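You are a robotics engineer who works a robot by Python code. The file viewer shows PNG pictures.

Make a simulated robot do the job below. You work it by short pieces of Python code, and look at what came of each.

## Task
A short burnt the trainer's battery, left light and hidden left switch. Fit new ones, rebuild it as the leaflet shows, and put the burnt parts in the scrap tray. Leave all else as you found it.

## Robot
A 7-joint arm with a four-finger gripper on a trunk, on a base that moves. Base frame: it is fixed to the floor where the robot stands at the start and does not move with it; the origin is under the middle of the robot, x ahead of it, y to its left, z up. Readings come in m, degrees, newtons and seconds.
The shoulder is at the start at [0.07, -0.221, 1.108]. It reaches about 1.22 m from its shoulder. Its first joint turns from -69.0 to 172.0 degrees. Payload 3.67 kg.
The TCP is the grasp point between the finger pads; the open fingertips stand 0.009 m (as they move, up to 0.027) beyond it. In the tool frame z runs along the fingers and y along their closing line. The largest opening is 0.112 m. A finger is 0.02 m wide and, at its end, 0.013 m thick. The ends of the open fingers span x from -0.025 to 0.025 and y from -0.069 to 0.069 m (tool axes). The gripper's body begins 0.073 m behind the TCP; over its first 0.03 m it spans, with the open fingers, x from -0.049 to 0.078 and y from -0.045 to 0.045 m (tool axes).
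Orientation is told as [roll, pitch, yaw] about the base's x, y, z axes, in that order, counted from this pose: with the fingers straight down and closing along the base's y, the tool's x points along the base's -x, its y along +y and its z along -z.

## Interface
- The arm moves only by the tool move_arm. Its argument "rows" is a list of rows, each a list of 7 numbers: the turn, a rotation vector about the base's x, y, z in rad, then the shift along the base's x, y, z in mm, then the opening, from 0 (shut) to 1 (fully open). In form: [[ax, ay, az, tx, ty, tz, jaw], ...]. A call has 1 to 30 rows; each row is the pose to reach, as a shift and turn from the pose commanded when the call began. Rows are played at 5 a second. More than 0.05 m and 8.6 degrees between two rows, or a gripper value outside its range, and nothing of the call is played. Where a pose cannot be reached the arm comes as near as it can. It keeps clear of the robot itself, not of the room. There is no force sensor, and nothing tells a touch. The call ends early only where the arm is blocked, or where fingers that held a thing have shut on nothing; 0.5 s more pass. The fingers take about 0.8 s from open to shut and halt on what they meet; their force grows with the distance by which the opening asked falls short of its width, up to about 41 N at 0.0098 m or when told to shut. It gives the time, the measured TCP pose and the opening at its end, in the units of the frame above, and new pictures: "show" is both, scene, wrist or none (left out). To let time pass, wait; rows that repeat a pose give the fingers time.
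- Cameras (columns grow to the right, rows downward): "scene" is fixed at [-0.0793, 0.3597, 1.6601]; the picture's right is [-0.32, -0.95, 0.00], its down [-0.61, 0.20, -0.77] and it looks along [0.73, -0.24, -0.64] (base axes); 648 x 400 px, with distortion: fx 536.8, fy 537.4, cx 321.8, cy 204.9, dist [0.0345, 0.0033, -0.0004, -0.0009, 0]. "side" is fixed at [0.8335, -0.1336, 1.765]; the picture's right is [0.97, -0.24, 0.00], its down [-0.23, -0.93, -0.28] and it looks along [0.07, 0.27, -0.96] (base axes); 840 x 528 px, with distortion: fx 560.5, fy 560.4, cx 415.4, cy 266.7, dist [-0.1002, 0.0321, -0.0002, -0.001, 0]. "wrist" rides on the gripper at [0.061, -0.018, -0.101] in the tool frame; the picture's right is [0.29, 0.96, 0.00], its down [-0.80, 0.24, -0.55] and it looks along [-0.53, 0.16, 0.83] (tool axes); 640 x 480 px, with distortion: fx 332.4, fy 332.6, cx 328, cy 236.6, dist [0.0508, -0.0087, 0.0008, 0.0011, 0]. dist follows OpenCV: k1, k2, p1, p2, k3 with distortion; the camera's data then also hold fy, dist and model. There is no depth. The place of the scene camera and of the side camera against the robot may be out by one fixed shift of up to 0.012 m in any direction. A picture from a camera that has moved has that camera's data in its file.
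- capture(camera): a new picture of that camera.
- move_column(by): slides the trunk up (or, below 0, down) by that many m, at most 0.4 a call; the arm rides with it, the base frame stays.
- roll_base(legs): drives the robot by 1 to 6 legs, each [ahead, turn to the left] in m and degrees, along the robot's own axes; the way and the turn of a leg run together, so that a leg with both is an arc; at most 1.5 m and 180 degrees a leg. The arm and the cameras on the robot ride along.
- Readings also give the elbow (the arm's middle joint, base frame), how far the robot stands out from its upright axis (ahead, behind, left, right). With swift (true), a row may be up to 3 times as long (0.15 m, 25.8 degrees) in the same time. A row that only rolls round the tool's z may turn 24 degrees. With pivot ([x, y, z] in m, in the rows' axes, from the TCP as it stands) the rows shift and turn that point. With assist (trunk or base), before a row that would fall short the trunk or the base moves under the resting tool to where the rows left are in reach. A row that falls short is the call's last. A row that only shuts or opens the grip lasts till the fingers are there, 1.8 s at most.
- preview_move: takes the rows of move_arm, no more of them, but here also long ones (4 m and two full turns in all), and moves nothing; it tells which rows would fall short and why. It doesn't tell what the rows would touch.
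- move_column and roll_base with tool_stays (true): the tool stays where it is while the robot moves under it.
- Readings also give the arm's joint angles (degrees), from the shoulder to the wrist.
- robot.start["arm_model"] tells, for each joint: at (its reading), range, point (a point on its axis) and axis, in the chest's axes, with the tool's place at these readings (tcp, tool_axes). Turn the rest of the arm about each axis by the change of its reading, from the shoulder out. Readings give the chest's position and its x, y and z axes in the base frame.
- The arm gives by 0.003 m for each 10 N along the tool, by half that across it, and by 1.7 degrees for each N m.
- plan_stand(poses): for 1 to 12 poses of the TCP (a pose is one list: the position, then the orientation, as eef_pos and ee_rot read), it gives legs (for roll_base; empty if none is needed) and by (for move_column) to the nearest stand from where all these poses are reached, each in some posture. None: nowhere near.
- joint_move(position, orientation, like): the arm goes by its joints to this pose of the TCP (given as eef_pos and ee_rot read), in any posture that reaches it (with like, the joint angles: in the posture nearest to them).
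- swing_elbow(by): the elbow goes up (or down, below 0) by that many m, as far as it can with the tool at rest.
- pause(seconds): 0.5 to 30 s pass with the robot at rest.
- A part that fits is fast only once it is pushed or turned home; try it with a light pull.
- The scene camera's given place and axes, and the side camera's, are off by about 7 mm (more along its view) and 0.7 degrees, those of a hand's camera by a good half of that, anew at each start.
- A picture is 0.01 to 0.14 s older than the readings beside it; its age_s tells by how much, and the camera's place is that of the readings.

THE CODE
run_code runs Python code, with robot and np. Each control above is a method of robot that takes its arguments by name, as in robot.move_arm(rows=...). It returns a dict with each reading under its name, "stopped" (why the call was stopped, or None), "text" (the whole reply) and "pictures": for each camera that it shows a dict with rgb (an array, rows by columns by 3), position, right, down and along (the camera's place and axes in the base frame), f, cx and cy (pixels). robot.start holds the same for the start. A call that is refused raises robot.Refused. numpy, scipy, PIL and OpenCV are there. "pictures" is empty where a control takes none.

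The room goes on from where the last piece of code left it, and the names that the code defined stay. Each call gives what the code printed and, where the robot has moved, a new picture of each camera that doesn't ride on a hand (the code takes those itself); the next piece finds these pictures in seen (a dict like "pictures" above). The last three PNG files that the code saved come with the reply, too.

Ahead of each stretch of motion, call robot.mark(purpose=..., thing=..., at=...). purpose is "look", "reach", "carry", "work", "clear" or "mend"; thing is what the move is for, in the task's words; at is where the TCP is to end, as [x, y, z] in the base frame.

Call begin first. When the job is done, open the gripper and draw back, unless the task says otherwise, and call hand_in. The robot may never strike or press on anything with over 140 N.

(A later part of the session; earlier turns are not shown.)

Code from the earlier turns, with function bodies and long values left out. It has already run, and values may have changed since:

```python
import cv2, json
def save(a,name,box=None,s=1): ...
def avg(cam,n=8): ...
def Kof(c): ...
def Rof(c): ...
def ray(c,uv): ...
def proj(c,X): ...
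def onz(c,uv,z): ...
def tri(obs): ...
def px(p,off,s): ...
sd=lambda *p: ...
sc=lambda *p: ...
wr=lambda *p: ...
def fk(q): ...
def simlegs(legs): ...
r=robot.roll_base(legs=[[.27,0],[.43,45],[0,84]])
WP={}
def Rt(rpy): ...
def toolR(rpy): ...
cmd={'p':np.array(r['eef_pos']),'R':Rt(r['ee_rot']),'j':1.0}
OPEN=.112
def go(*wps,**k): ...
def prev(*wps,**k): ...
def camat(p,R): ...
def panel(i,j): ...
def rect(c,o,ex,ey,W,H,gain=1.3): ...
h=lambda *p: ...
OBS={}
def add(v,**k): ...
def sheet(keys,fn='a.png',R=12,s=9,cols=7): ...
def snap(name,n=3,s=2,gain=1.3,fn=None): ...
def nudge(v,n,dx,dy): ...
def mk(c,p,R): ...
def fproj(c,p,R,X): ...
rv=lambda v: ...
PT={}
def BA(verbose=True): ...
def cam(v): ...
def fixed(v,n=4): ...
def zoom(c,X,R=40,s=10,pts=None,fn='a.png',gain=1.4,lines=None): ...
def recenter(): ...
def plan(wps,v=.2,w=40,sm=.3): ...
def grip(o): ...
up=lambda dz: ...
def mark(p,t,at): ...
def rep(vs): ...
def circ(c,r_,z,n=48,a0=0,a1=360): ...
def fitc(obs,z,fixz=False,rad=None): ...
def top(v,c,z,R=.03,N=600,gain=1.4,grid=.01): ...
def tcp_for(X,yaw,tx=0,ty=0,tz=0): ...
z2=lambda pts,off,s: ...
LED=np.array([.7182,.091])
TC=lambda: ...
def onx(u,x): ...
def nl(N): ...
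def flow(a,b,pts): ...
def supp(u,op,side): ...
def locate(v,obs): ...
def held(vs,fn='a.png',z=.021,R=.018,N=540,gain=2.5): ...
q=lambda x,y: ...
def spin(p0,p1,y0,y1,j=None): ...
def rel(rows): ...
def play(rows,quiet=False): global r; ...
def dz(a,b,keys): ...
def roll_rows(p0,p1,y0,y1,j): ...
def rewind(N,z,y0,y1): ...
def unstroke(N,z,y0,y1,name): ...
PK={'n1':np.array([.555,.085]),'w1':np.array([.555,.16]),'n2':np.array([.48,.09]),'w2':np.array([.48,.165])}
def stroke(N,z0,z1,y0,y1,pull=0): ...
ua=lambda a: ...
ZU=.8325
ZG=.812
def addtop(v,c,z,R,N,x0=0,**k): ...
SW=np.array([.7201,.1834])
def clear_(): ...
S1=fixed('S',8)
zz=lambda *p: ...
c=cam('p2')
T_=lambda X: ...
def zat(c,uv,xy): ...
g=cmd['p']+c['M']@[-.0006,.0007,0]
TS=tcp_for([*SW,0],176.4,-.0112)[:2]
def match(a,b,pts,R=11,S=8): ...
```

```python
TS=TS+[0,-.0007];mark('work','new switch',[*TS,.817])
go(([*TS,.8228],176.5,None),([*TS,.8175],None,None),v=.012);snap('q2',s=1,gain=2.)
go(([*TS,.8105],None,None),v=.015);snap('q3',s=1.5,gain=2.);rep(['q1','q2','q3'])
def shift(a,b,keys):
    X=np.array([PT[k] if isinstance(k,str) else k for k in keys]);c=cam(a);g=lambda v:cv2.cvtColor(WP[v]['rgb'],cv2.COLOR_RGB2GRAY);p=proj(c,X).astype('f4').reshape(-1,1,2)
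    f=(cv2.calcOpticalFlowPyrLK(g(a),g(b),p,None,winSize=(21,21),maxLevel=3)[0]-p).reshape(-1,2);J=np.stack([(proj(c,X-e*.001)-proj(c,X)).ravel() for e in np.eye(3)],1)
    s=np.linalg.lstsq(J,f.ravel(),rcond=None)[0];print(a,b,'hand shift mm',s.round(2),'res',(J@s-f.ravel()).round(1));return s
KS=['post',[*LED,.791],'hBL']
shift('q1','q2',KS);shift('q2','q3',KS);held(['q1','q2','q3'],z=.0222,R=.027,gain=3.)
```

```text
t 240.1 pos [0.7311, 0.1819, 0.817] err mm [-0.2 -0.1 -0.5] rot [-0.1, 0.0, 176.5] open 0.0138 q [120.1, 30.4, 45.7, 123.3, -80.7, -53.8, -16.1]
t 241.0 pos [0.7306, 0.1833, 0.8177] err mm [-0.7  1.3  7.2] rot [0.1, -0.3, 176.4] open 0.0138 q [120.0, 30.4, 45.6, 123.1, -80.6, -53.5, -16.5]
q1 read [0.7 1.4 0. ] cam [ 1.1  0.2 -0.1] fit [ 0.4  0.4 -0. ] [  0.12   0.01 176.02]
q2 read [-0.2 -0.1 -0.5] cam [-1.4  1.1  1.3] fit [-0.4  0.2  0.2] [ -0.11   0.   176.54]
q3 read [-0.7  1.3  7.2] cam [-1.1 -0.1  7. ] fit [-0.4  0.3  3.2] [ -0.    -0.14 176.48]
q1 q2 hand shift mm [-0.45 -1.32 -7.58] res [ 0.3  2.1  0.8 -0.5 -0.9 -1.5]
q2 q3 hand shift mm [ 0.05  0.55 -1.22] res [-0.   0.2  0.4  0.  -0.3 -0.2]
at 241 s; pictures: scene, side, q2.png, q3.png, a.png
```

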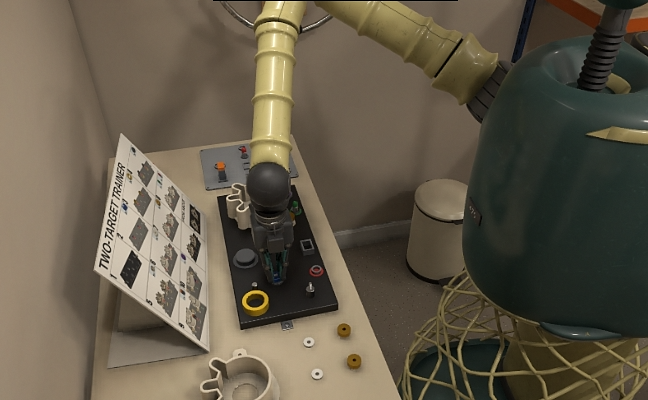

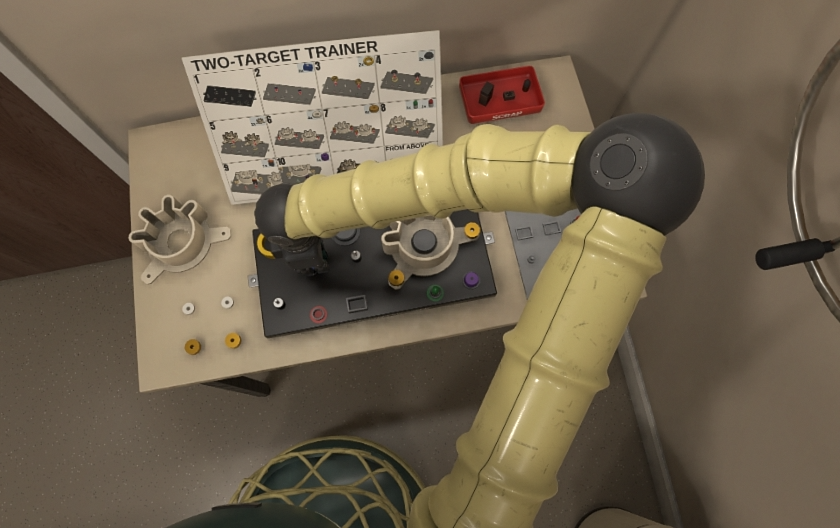

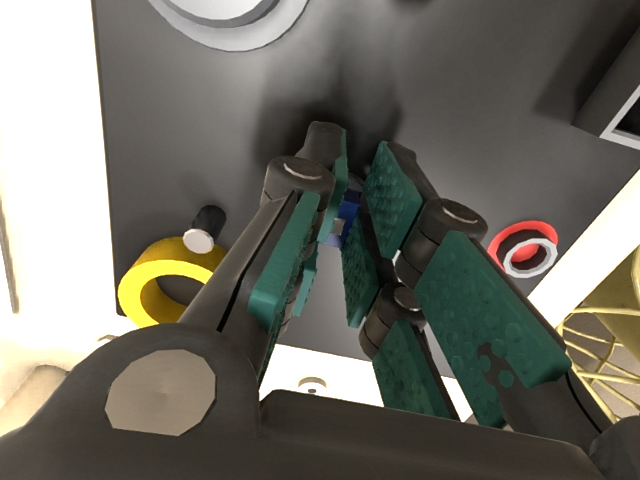

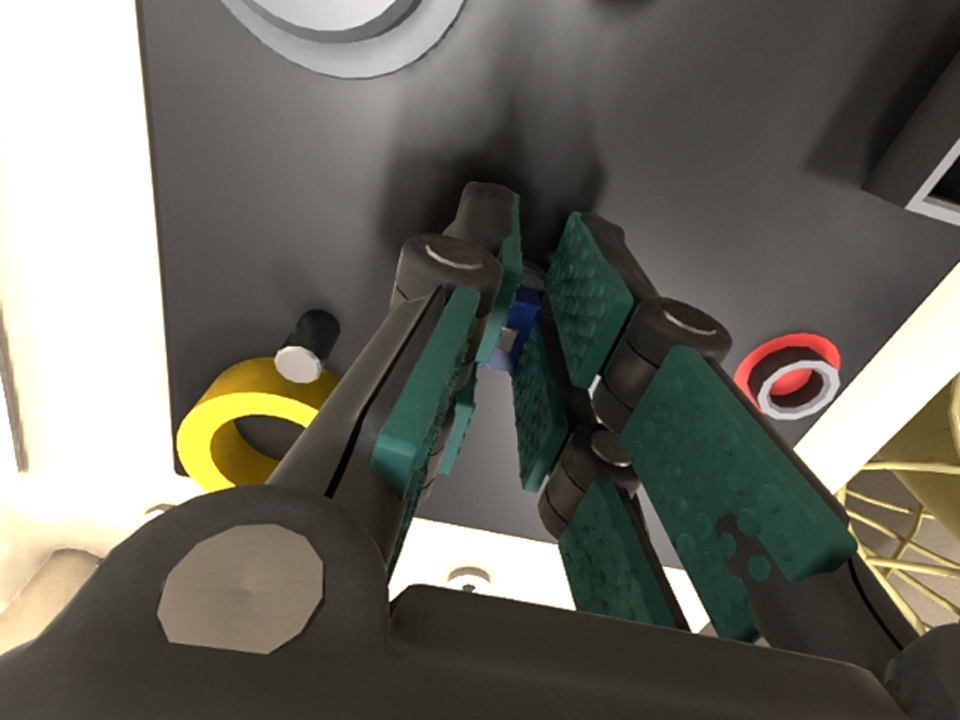

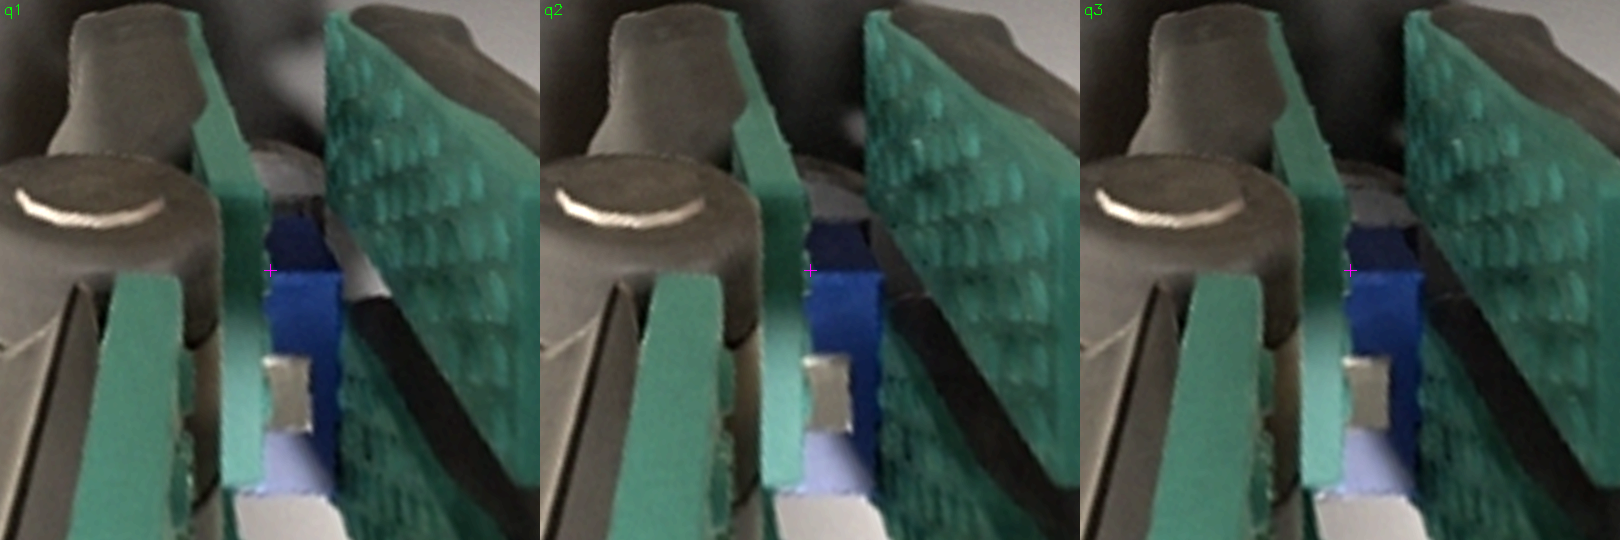

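```python
go(([*TS,.8185],None,None),v=.02);snap('q4',s=1,gain=2.);rep(['q4']);shift('q3','q4',KS);
```

```text
t 242.0 pos [0.7305, 0.1833, 0.8177] err mm [-0.8  1.3 -0.8] rot [-0.1, -0.1, 176.4] open 0.0138 q [120.3, 30.2, 45.4, 123.3, -80.7, -53.4, -16.0]
q4 read [-0.8  1.3 -0.8] cam [-0.9  0.1 -2.2] fit [-0.4  0.3 -0.7] [ -0.02  -0.07 176.45]
q3 q4 hand shift mm [-0.08 -0.01 -0.08] res [-0.  -0.  -0.3 -0.3  0.2  0.2]
at 242 s; pictures: scene, side, q4.png
```

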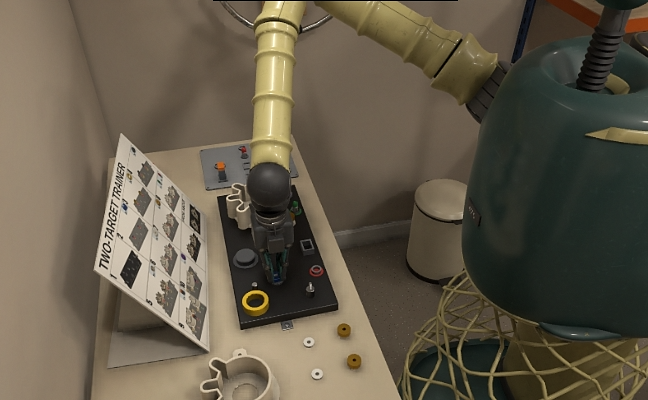

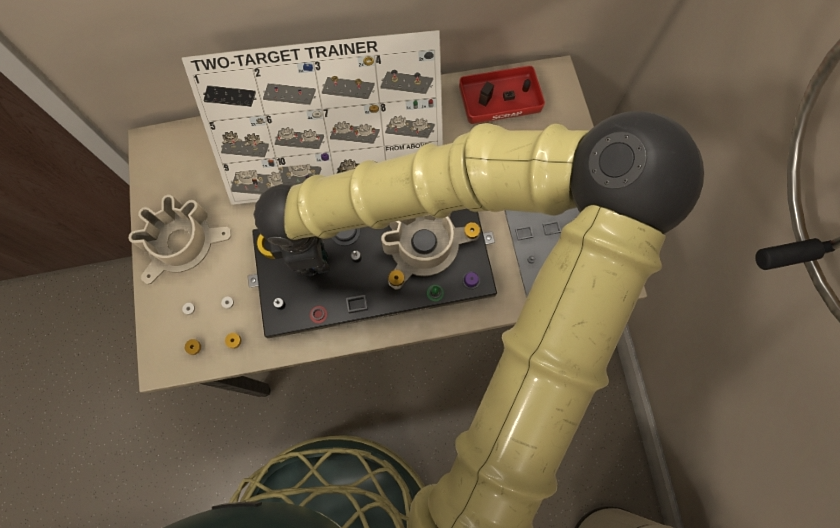

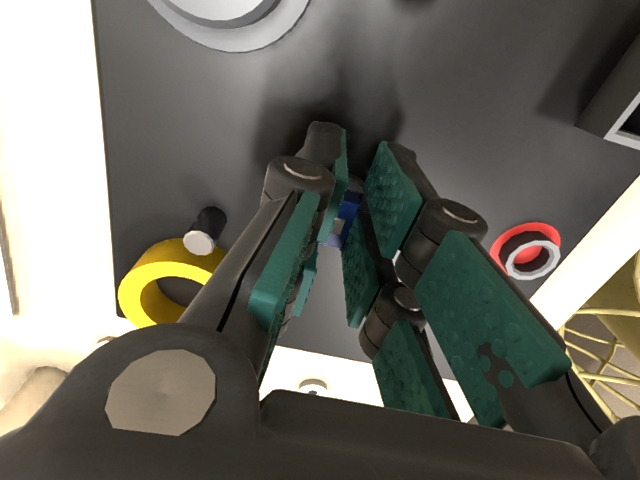

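```python
mark('clear','new switch',[*TS,.85]);grip(.03);snap('q5',s=1,gain=2.);s_=shift('q4','q5',KS)
save(np.hstack([top('s2',SW,.7948,.025,700,3.,.005),top('q5',SW,.7948,.025,700,3.,.005)]),'b.png')
```

```text
t 242.8 pos [0.7309, 0.183, 0.8186] err mm [-0.4  1.   0.1] rot [0.0, -0.1, 176.4] open 0.0302 q [120.5, 30.3, 45.4, 123.4, -80.5, -53.5, -16.1]
q4 q5 hand shift mm [ 0.1  -1.41  2.14] res [-0.  -0.3 -0.2  0.   0.2  0.2]
at 243 s; pictures: scene, side, q5.png, b.png
```

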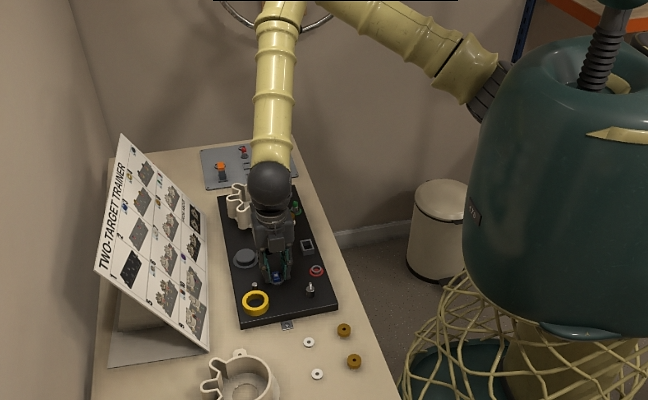

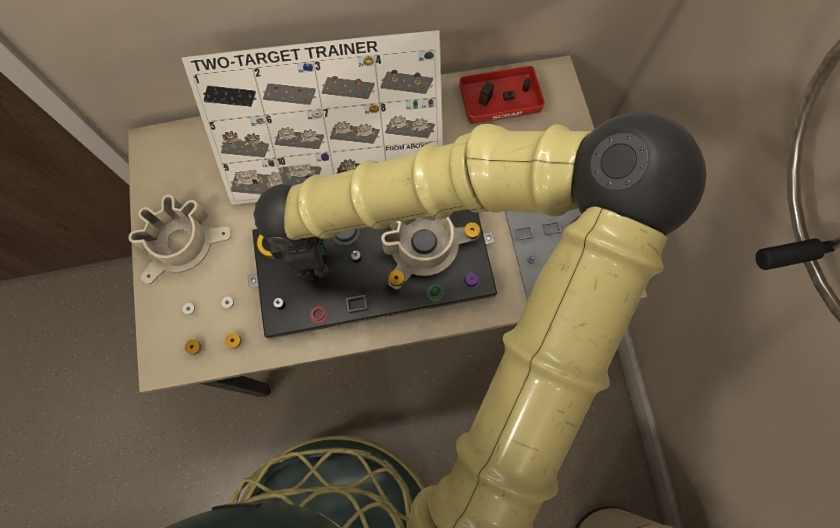

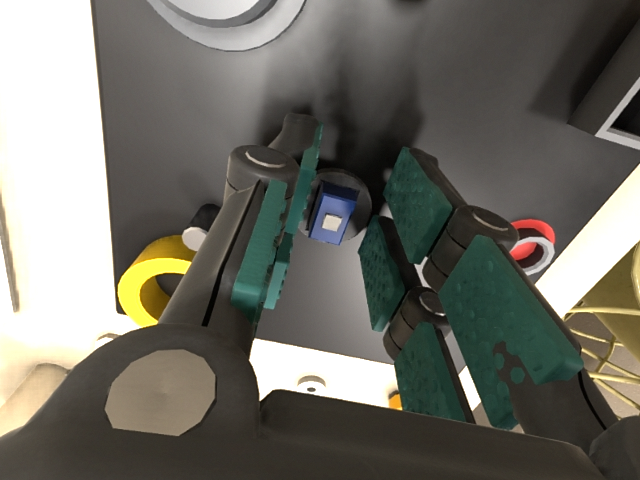

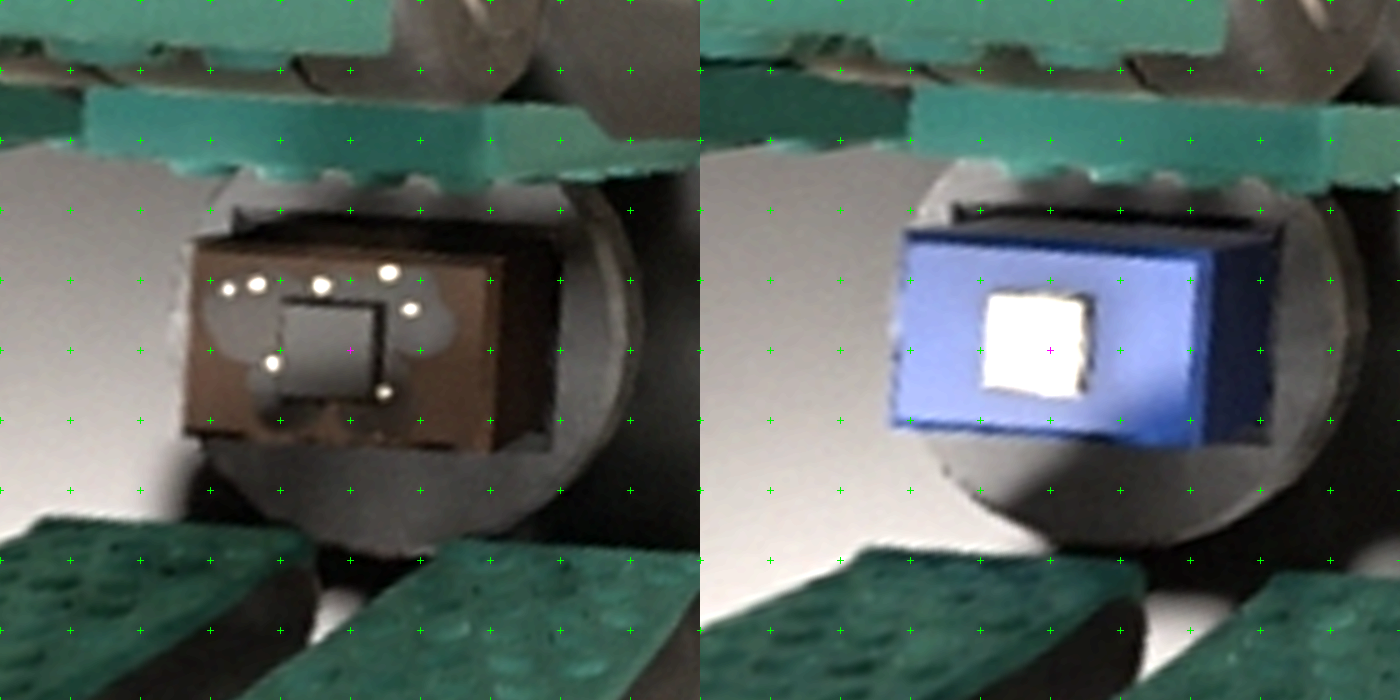

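```python
mark('reach','left yellow ring',[*PK['g'],ZG])
go(([*TS,.843],None,None),([.70,.205,.85],None,.066),([*PK['g'],.846],176.4,None),v=[.08,.1,.1]);snap('g5',s=1)
save(np.hstack([top('g5',PK['g'],.7995,.04,640,1.5),top('s1',PK['g'],.7995,.04,640,1.5)]),'b.png')
```

```text
t 244.7 pos [0.6607, 0.243, 0.8457] err mm [-1.3  1.  -0.3] rot [0.1, 0.0, 176.5] open 0.0653 q [118.4, 22.6, 51.6, 113.9, -73.4, -57.0, -18.4]
at 245 s; pictures: scene, side, g5.png, b.png
```

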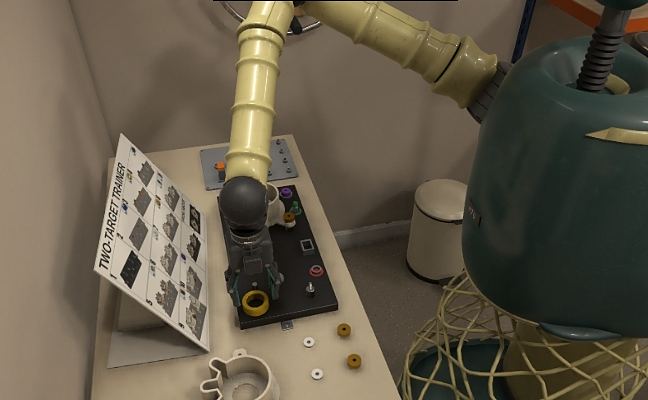

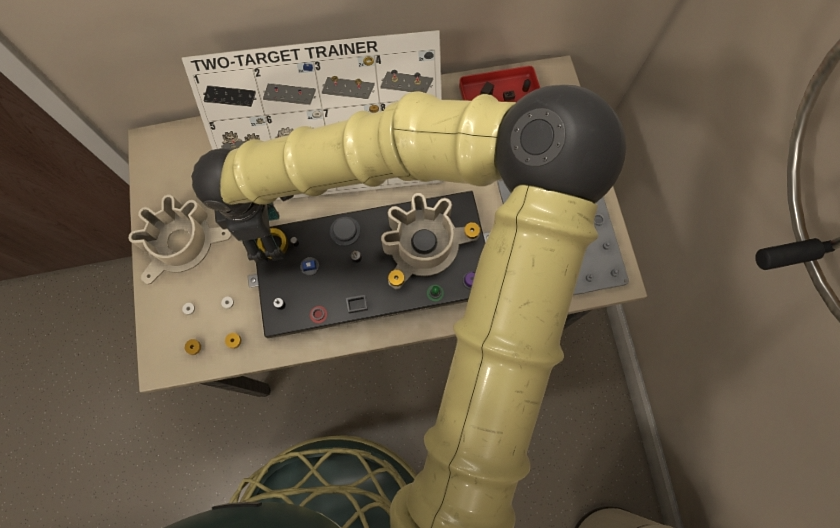

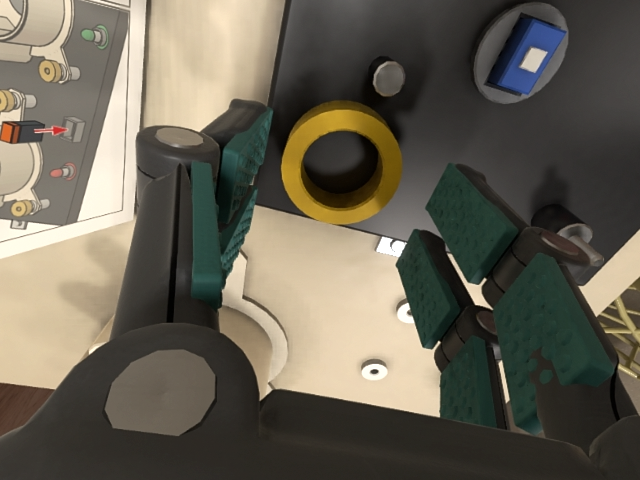

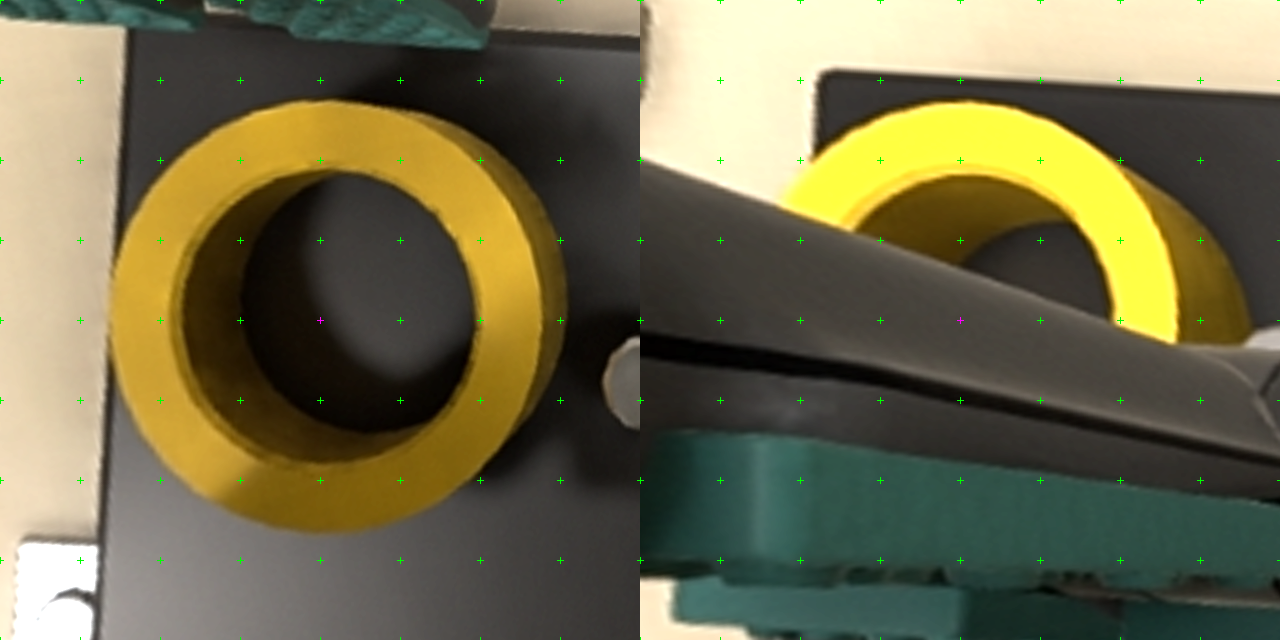

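```python
g=PK['g']+[.0008,.0002]
go(([*g,.819],None,None),([*g,ZG],None,None),v=[.07,.03]);grip(.048);snap('g6',s=1)
mark('carry','left yellow ring',[*SW,ZG])
go(([*g,.846],None,None),([*g,.856],184,None),([*SW,.856],258,None),([*SW,.845],266.4,None),([*SW,.822],None,None),v=[.08,.08,.1,.08,.05],w=42);snap('g7',s=1.5);rep(['g7'])
held(['g2','g6','g7'],z=.0118,R=.03,gain=1.6);match('g2','g7',['post',[*LED,.791]])
save(np.hstack([top('g2',SW,.7948,.03,600,2.,.005),top('g7',SW,.7948,.03,600,2.,.005)]),'b.png')
```

```text
t 246.0 pos [0.6607, 0.2444, 0.8115] err mm [-2.1  2.2 -0.5] rot [0.0, -0.1, 176.5] open 0.0653 q [116.1, 21.7, 50.0, 113.4, -76.1, -54.7, -17.1]
t 246.6 pos [0.6609, 0.2445, 0.8115] err mm [-1.9  2.3 -0.5] rot [0.0, -0.1, 176.5] open 0.0528 q [116.1, 21.7, 50.0, 113.4, -76.1, -54.7, -17.2]
t 250.4 pos [0.7195, 0.1832, 0.8213] err mm [-0.6 -0.2 -0.7] rot [-0.1, 0.1, -93.4] open 0.0528 q [114.4, 33.5, 53.6, 123.0, -83.8, -60.7, -104.4]
g7 read [-0.6 -0.2 -0.7] cam [-0.8 -0.3  0.1] fit [-0.4 -0.1 -0.1] [ -0.18   0.04 -93.42]
   [0.703  0.2349 0.8022] appears shifted mm [-0.5 -0.5] score 0.96
   [0.7182 0.091  0.791 ] appears shifted mm [-0.25 -0.75] score 0.97
at 250 s; pictures: scene, side, g7.png, a.png, b.png
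```

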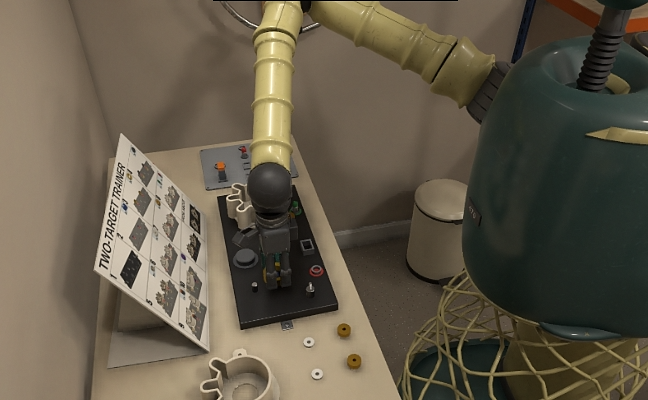

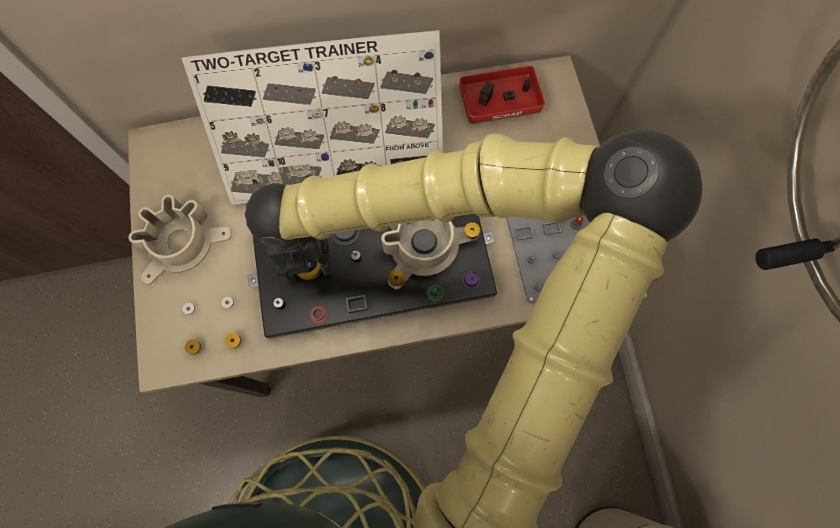

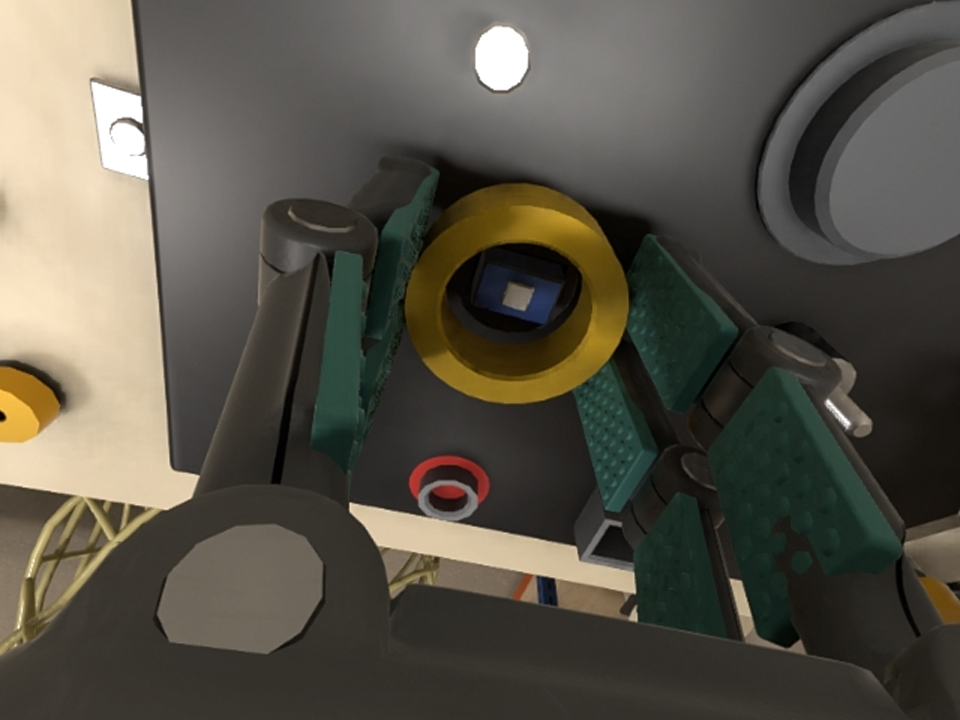

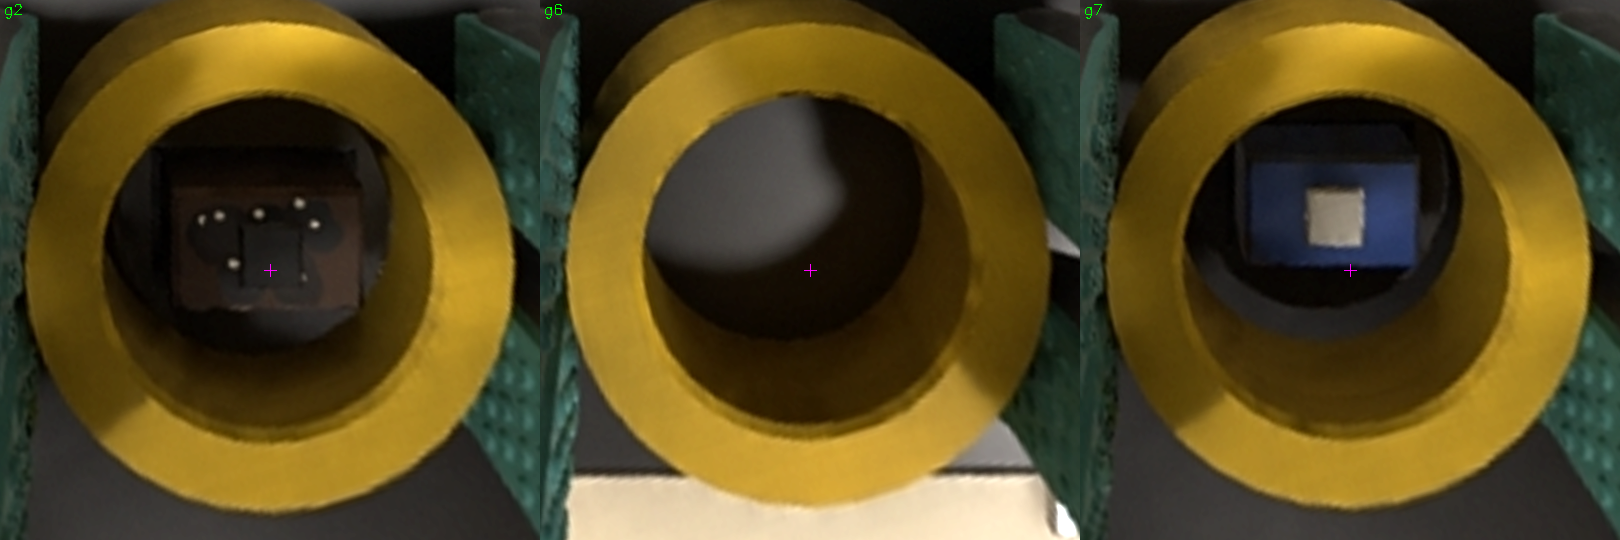

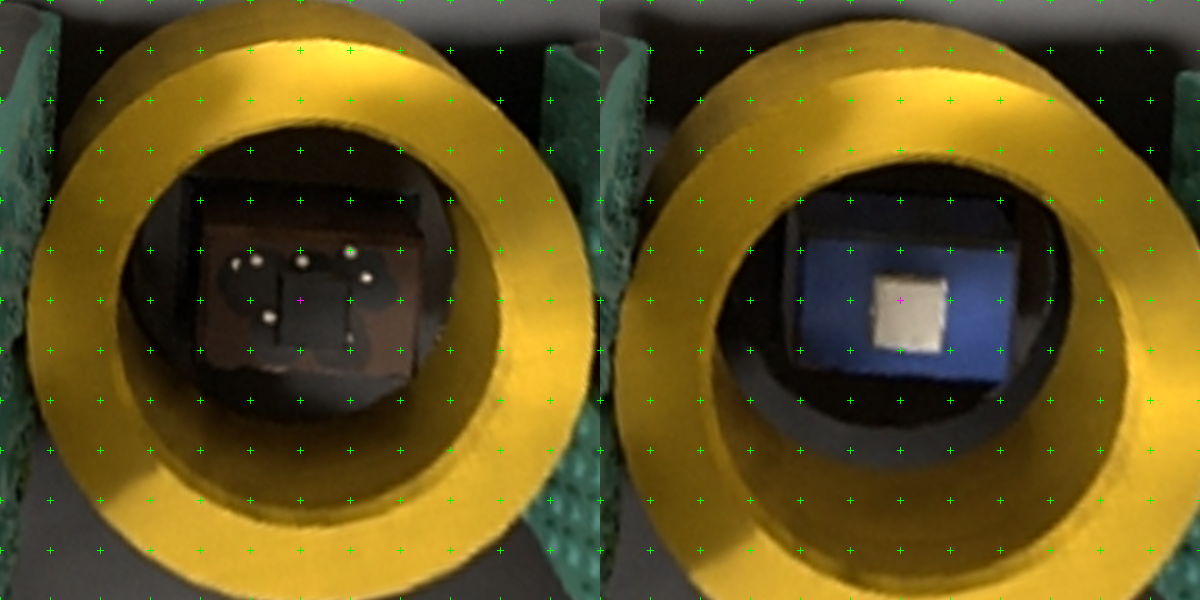

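```python
g=SW+[.0003,-.0005]
go(([*g,ZG-.003],None,None),v=.02);snap('g8',s=1);rep(['g8']);s_=shift('g2','g8',['post',[*LED,.791],'kB','kF','bFL'])
assert s_[2]<1.5
mark('clear','left yellow ring',[*g,.85]);play([(np.array([*g,ZG]),cmd['R'],.066/OPEN)])
U=PK['u']+[-.001,0];mark('reach','left button',[*U,.817])
go(([*g,.842],None,None),([.755,.212,.853],None,.056),([*U,.85],None,None),v=[.08,.1,.1]);snap('u5',s=1.5)
save(np.hstack([top('u5',U,.8015,.04,640,1.8),top('u5',SW,.7995,.04,640,1.5)]),'b.png')
```

```text
t 251.6 pos [0.7185, 0.1838, 0.8128] err mm [-1.9  0.9  3.8] rot [0.0, 0.1, -93.5] open 0.0528 q [113.8, 33.1, 52.8, 122.9, -84.7, -60.0, -104.0]
g8 read [-1.9  0.9  3.8] cam [-1.6 -0.4  3.8] fit [-0.8  0.1  1.7] [ -0.08   0.17 -93.37]
g2 g8 hand shift mm [0.03 0.16 0.81] res [-1.  -1.6  0.8  0.3  0.2  0.9  0.3  0.8  0.6  0.5]
t 252.3 pos [0.7204, 0.1839, 0.8109] err mm [ 0.   1.  -1.1] rot [0.0, 0.1, -93.5] open 0.0658 q [113.9, 33.2, 52.7, 123.0, -84.7, -59.9, -104.0]
t 254.6 pos [0.7979, 0.2364, 0.8495] err mm [-1.1  0.4 -0.5] rot [-0.3, 0.0, -93.4] open 0.056 q [116.2, 39.9, 53.1, 116.7, -79.7, -64.1, -117.9]
at 255 s; pictures: scene, side, g8.png, u5.png, b.png
```

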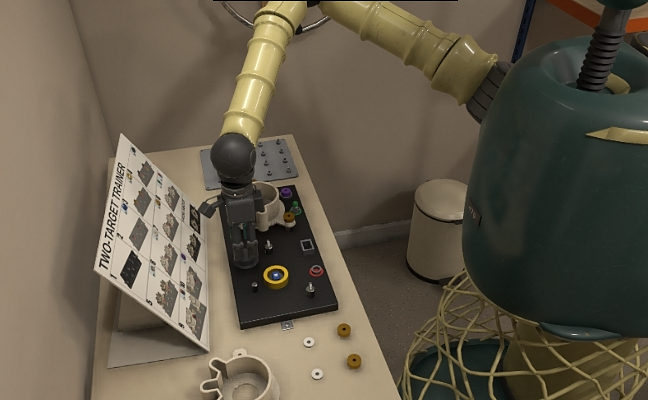

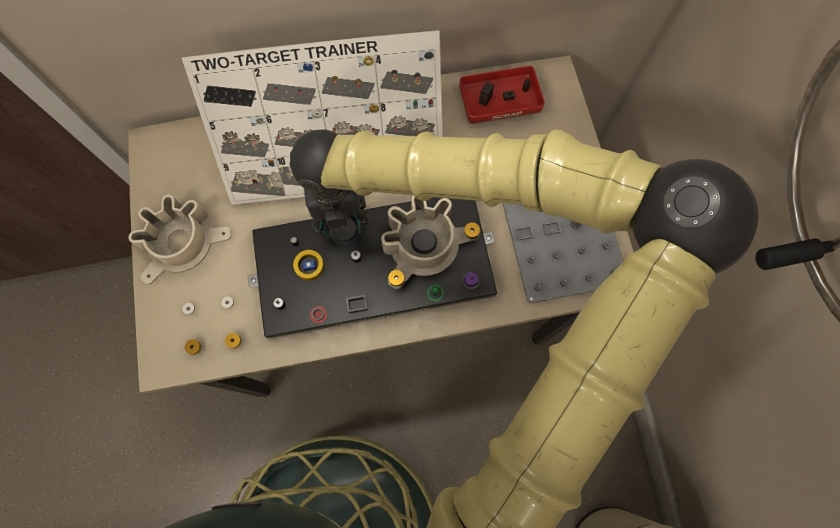

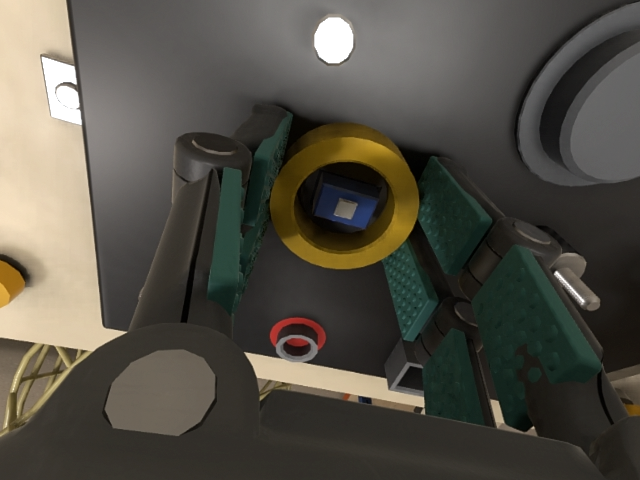

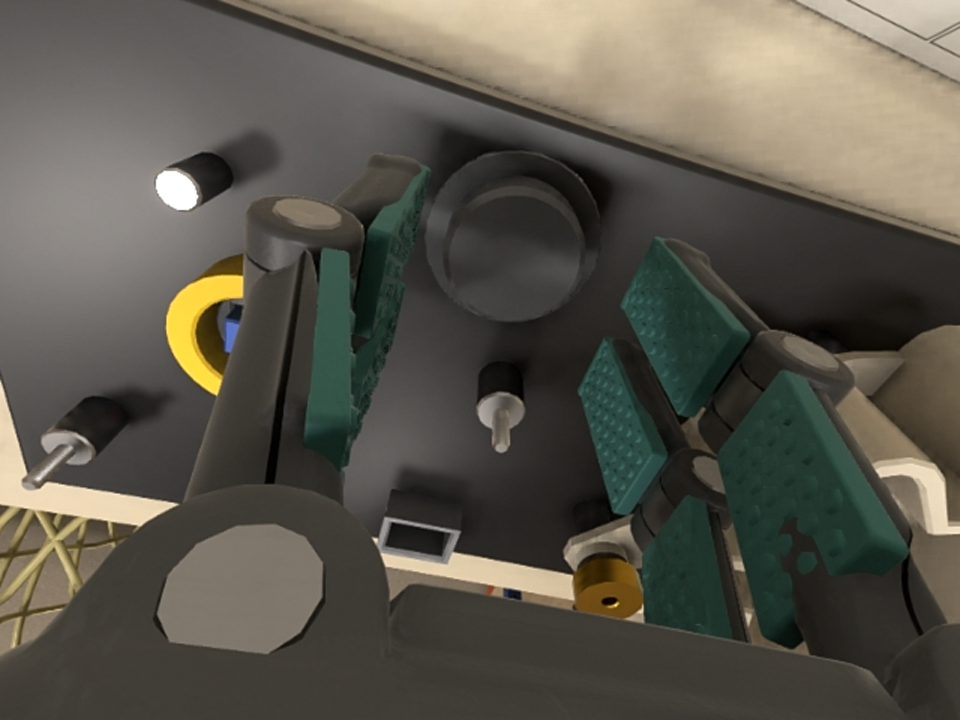

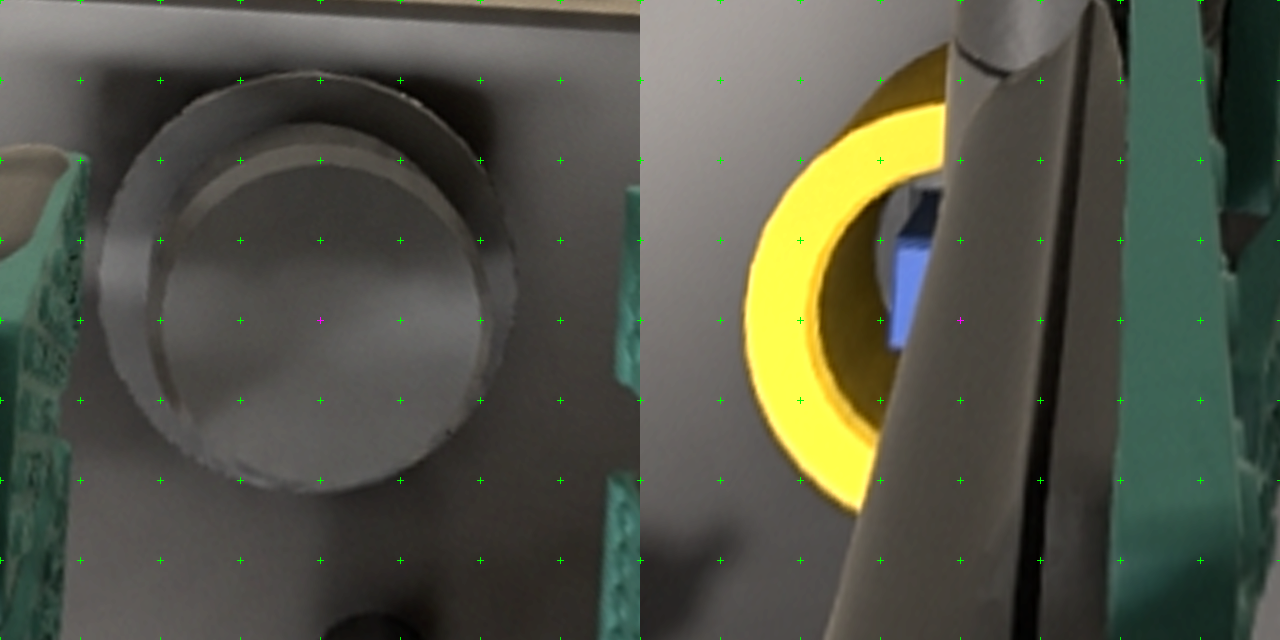

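```python
go(([*U,.824],None,None),([*U,.817],None,None),v=[.07,.03]);grip(.036);snap('u6',s=1)
mark('carry','left button',[*g,ZU])
go(([*U,.858],None,None),([.755,.222,.865],None,None),([*g,.858],None,None),([*g,.839],None,None),v=[.08,.12,.12,.05]);snap('u7',s=1.5);rep(['u7'])
held(['u2','u6','u7'],z=.0143,R=.032,gain=2.5);match('u2','u7',['post',[*LED,.791]]);match('g8','u7',['post',[*LED,.791]]);print(cam('u2')['p'],cam('u7')['p'])
```

```text
t 256.0 pos [0.7994, 0.2363, 0.8148] err mm [ 0.4  0.3 -2.2] rot [-0.2, 0.0, -93.5] open 0.056 q [113.6, 39.3, 51.9, 116.2, -82.5, -62.1, -116.8]
t 256.5 pos [0.7993, 0.2364, 0.8158] err mm [ 0.3  0.4 -1.2] rot [-0.2, 0.0, -93.5] open 0.0432 q [113.6, 39.4, 51.9, 116.2, -82.4, -62.1, -117.0]
t 259.2 pos [0.7202, 0.1825, 0.8375] err mm [-0.2 -0.4 -1.5] rot [-0.2, 0.0, -93.5] open 0.0432 q [115.7, 34.0, 54.1, 123.5, -82.4, -61.4, -105.0]
u7 read [-0.2 -0.4 -1.5] cam [-1.  -0.7 -1.3] fit [-0.3 -0.2 -0.6] [ -0.23   0.17 -93.4 ]
   [0.703  0.2349 0.8022] appears shifted mm [0.5  0.75] score 0.97
   [0.7182 0.091  0.791 ] appears shifted mm [0.75 0.5 ] score 0.98
   [0.703  0.2349 0.8022] appears shifted mm [0.   0.25] score 0.99
   [0.7182 0.091  0.791 ] appears shifted mm [ 0.  -3.5] score 0.88
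[0.7206 0.1831 0.8321] [0.7201 0.1827 0.8384]
at 259 s; pictures: scene, side, u6.png, u7.png, a.png
```

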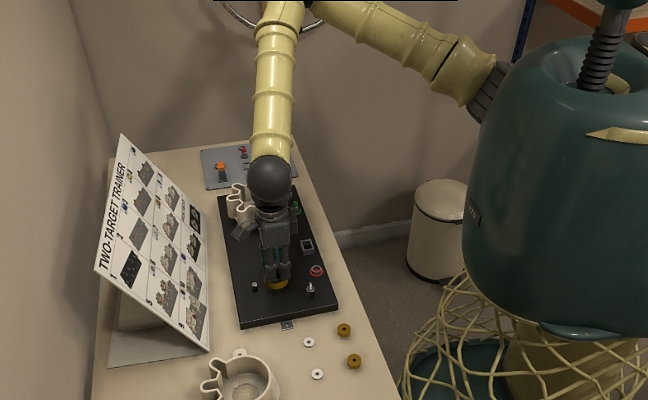

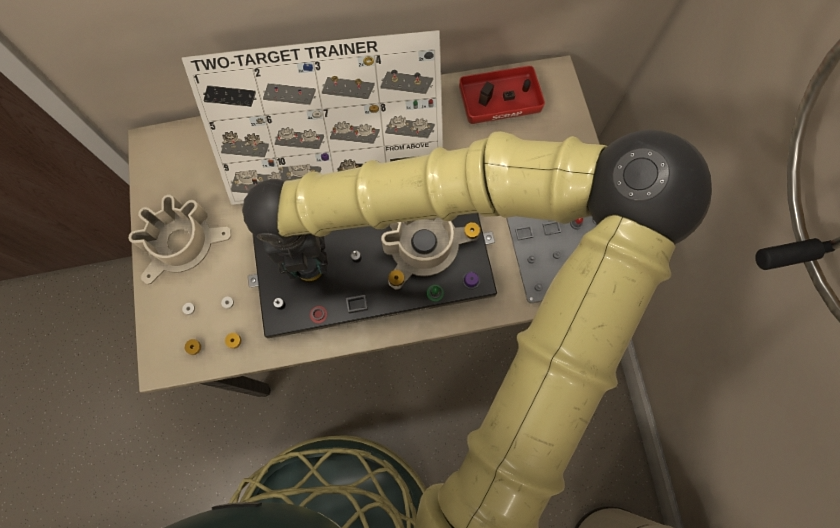

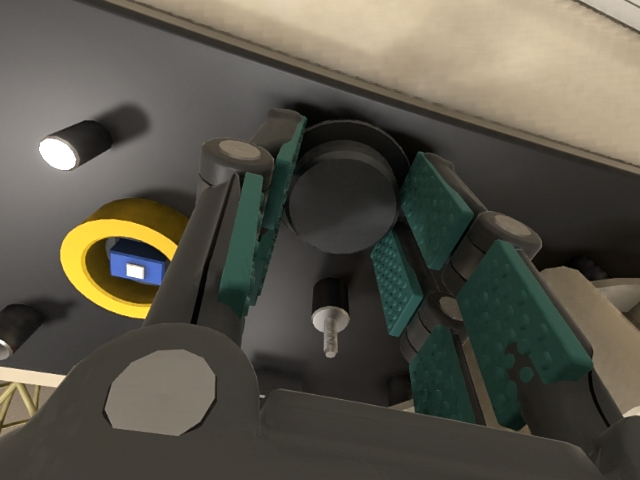

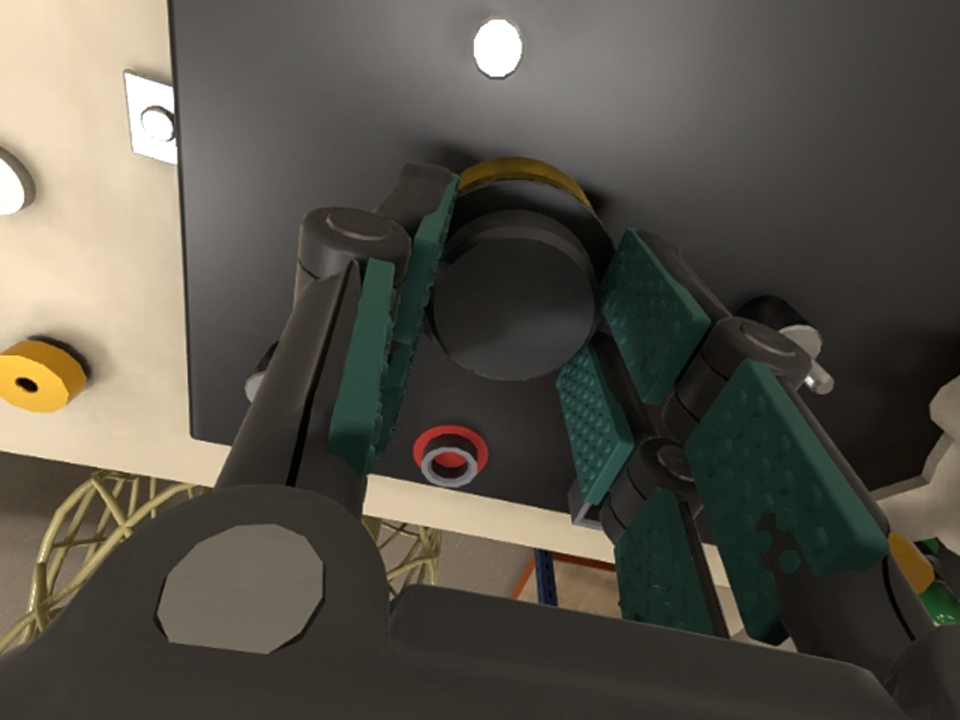

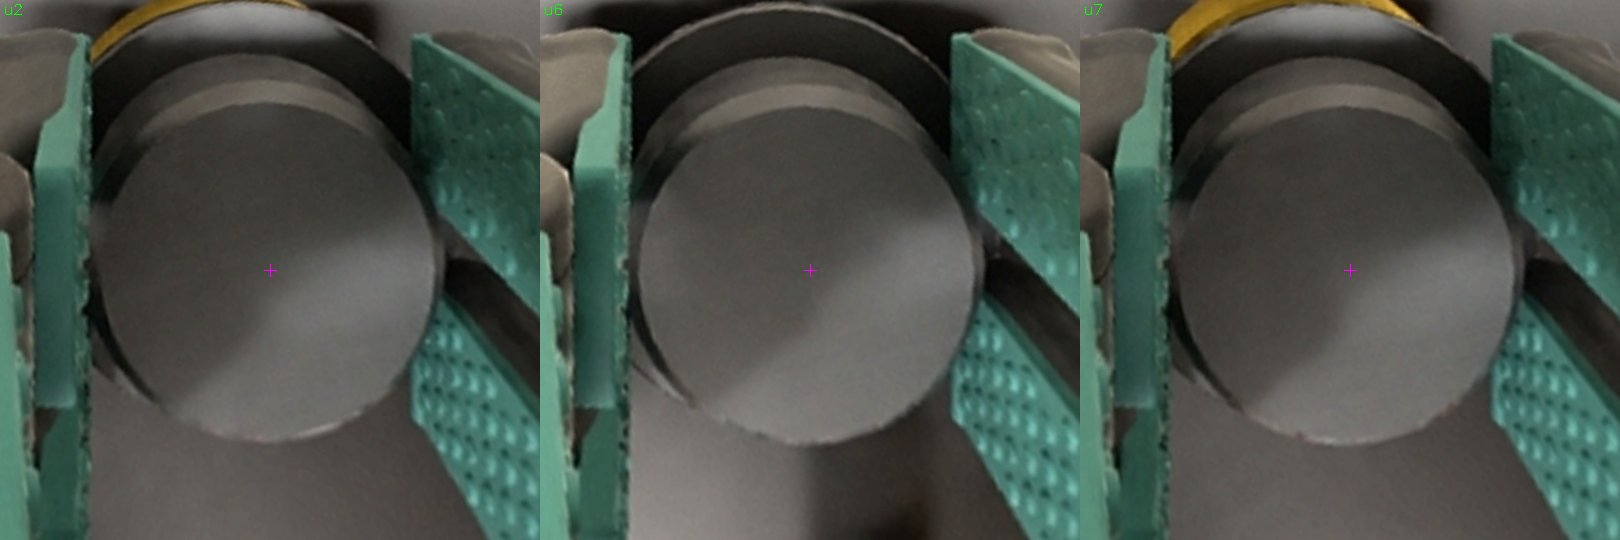

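```python
g=g+[.0009,.0011]
go(([*g,.8365],None,None),([*g,ZU-.0025],None,None),v=.015);snap('u8',s=1.5);rep(['u8']);s_=shift('u2','u8',['post',[*LED,.791],'kB','kF','bFL']);held(['u2','u8'],z=.0143,R=.036,gain=2.5)
```

```text
t 260.3 pos [0.7203, 0.1849, 0.8324] err mm [-1.   0.9  2.4] rot [-0.4, -0.1, -93.4] open 0.0432 q [115.3, 33.9, 53.7, 123.1, -82.7, -60.9, -105.3]
u8 read [-1.   0.9  2.4] cam [-0.7 -0.2  3.1] fit [-0.4  0.2  1.2] [ -0.45  -0.01 -93.4 ]
u2 u8 hand shift mm [0.04 0.25 0.93] res [-0.5 -1.   0.8 -0.7 -0.3  0.8 -0.1  0.6  0.6  0.6]
at 260 s; pictures: scene, side, u8.png, a.png
```

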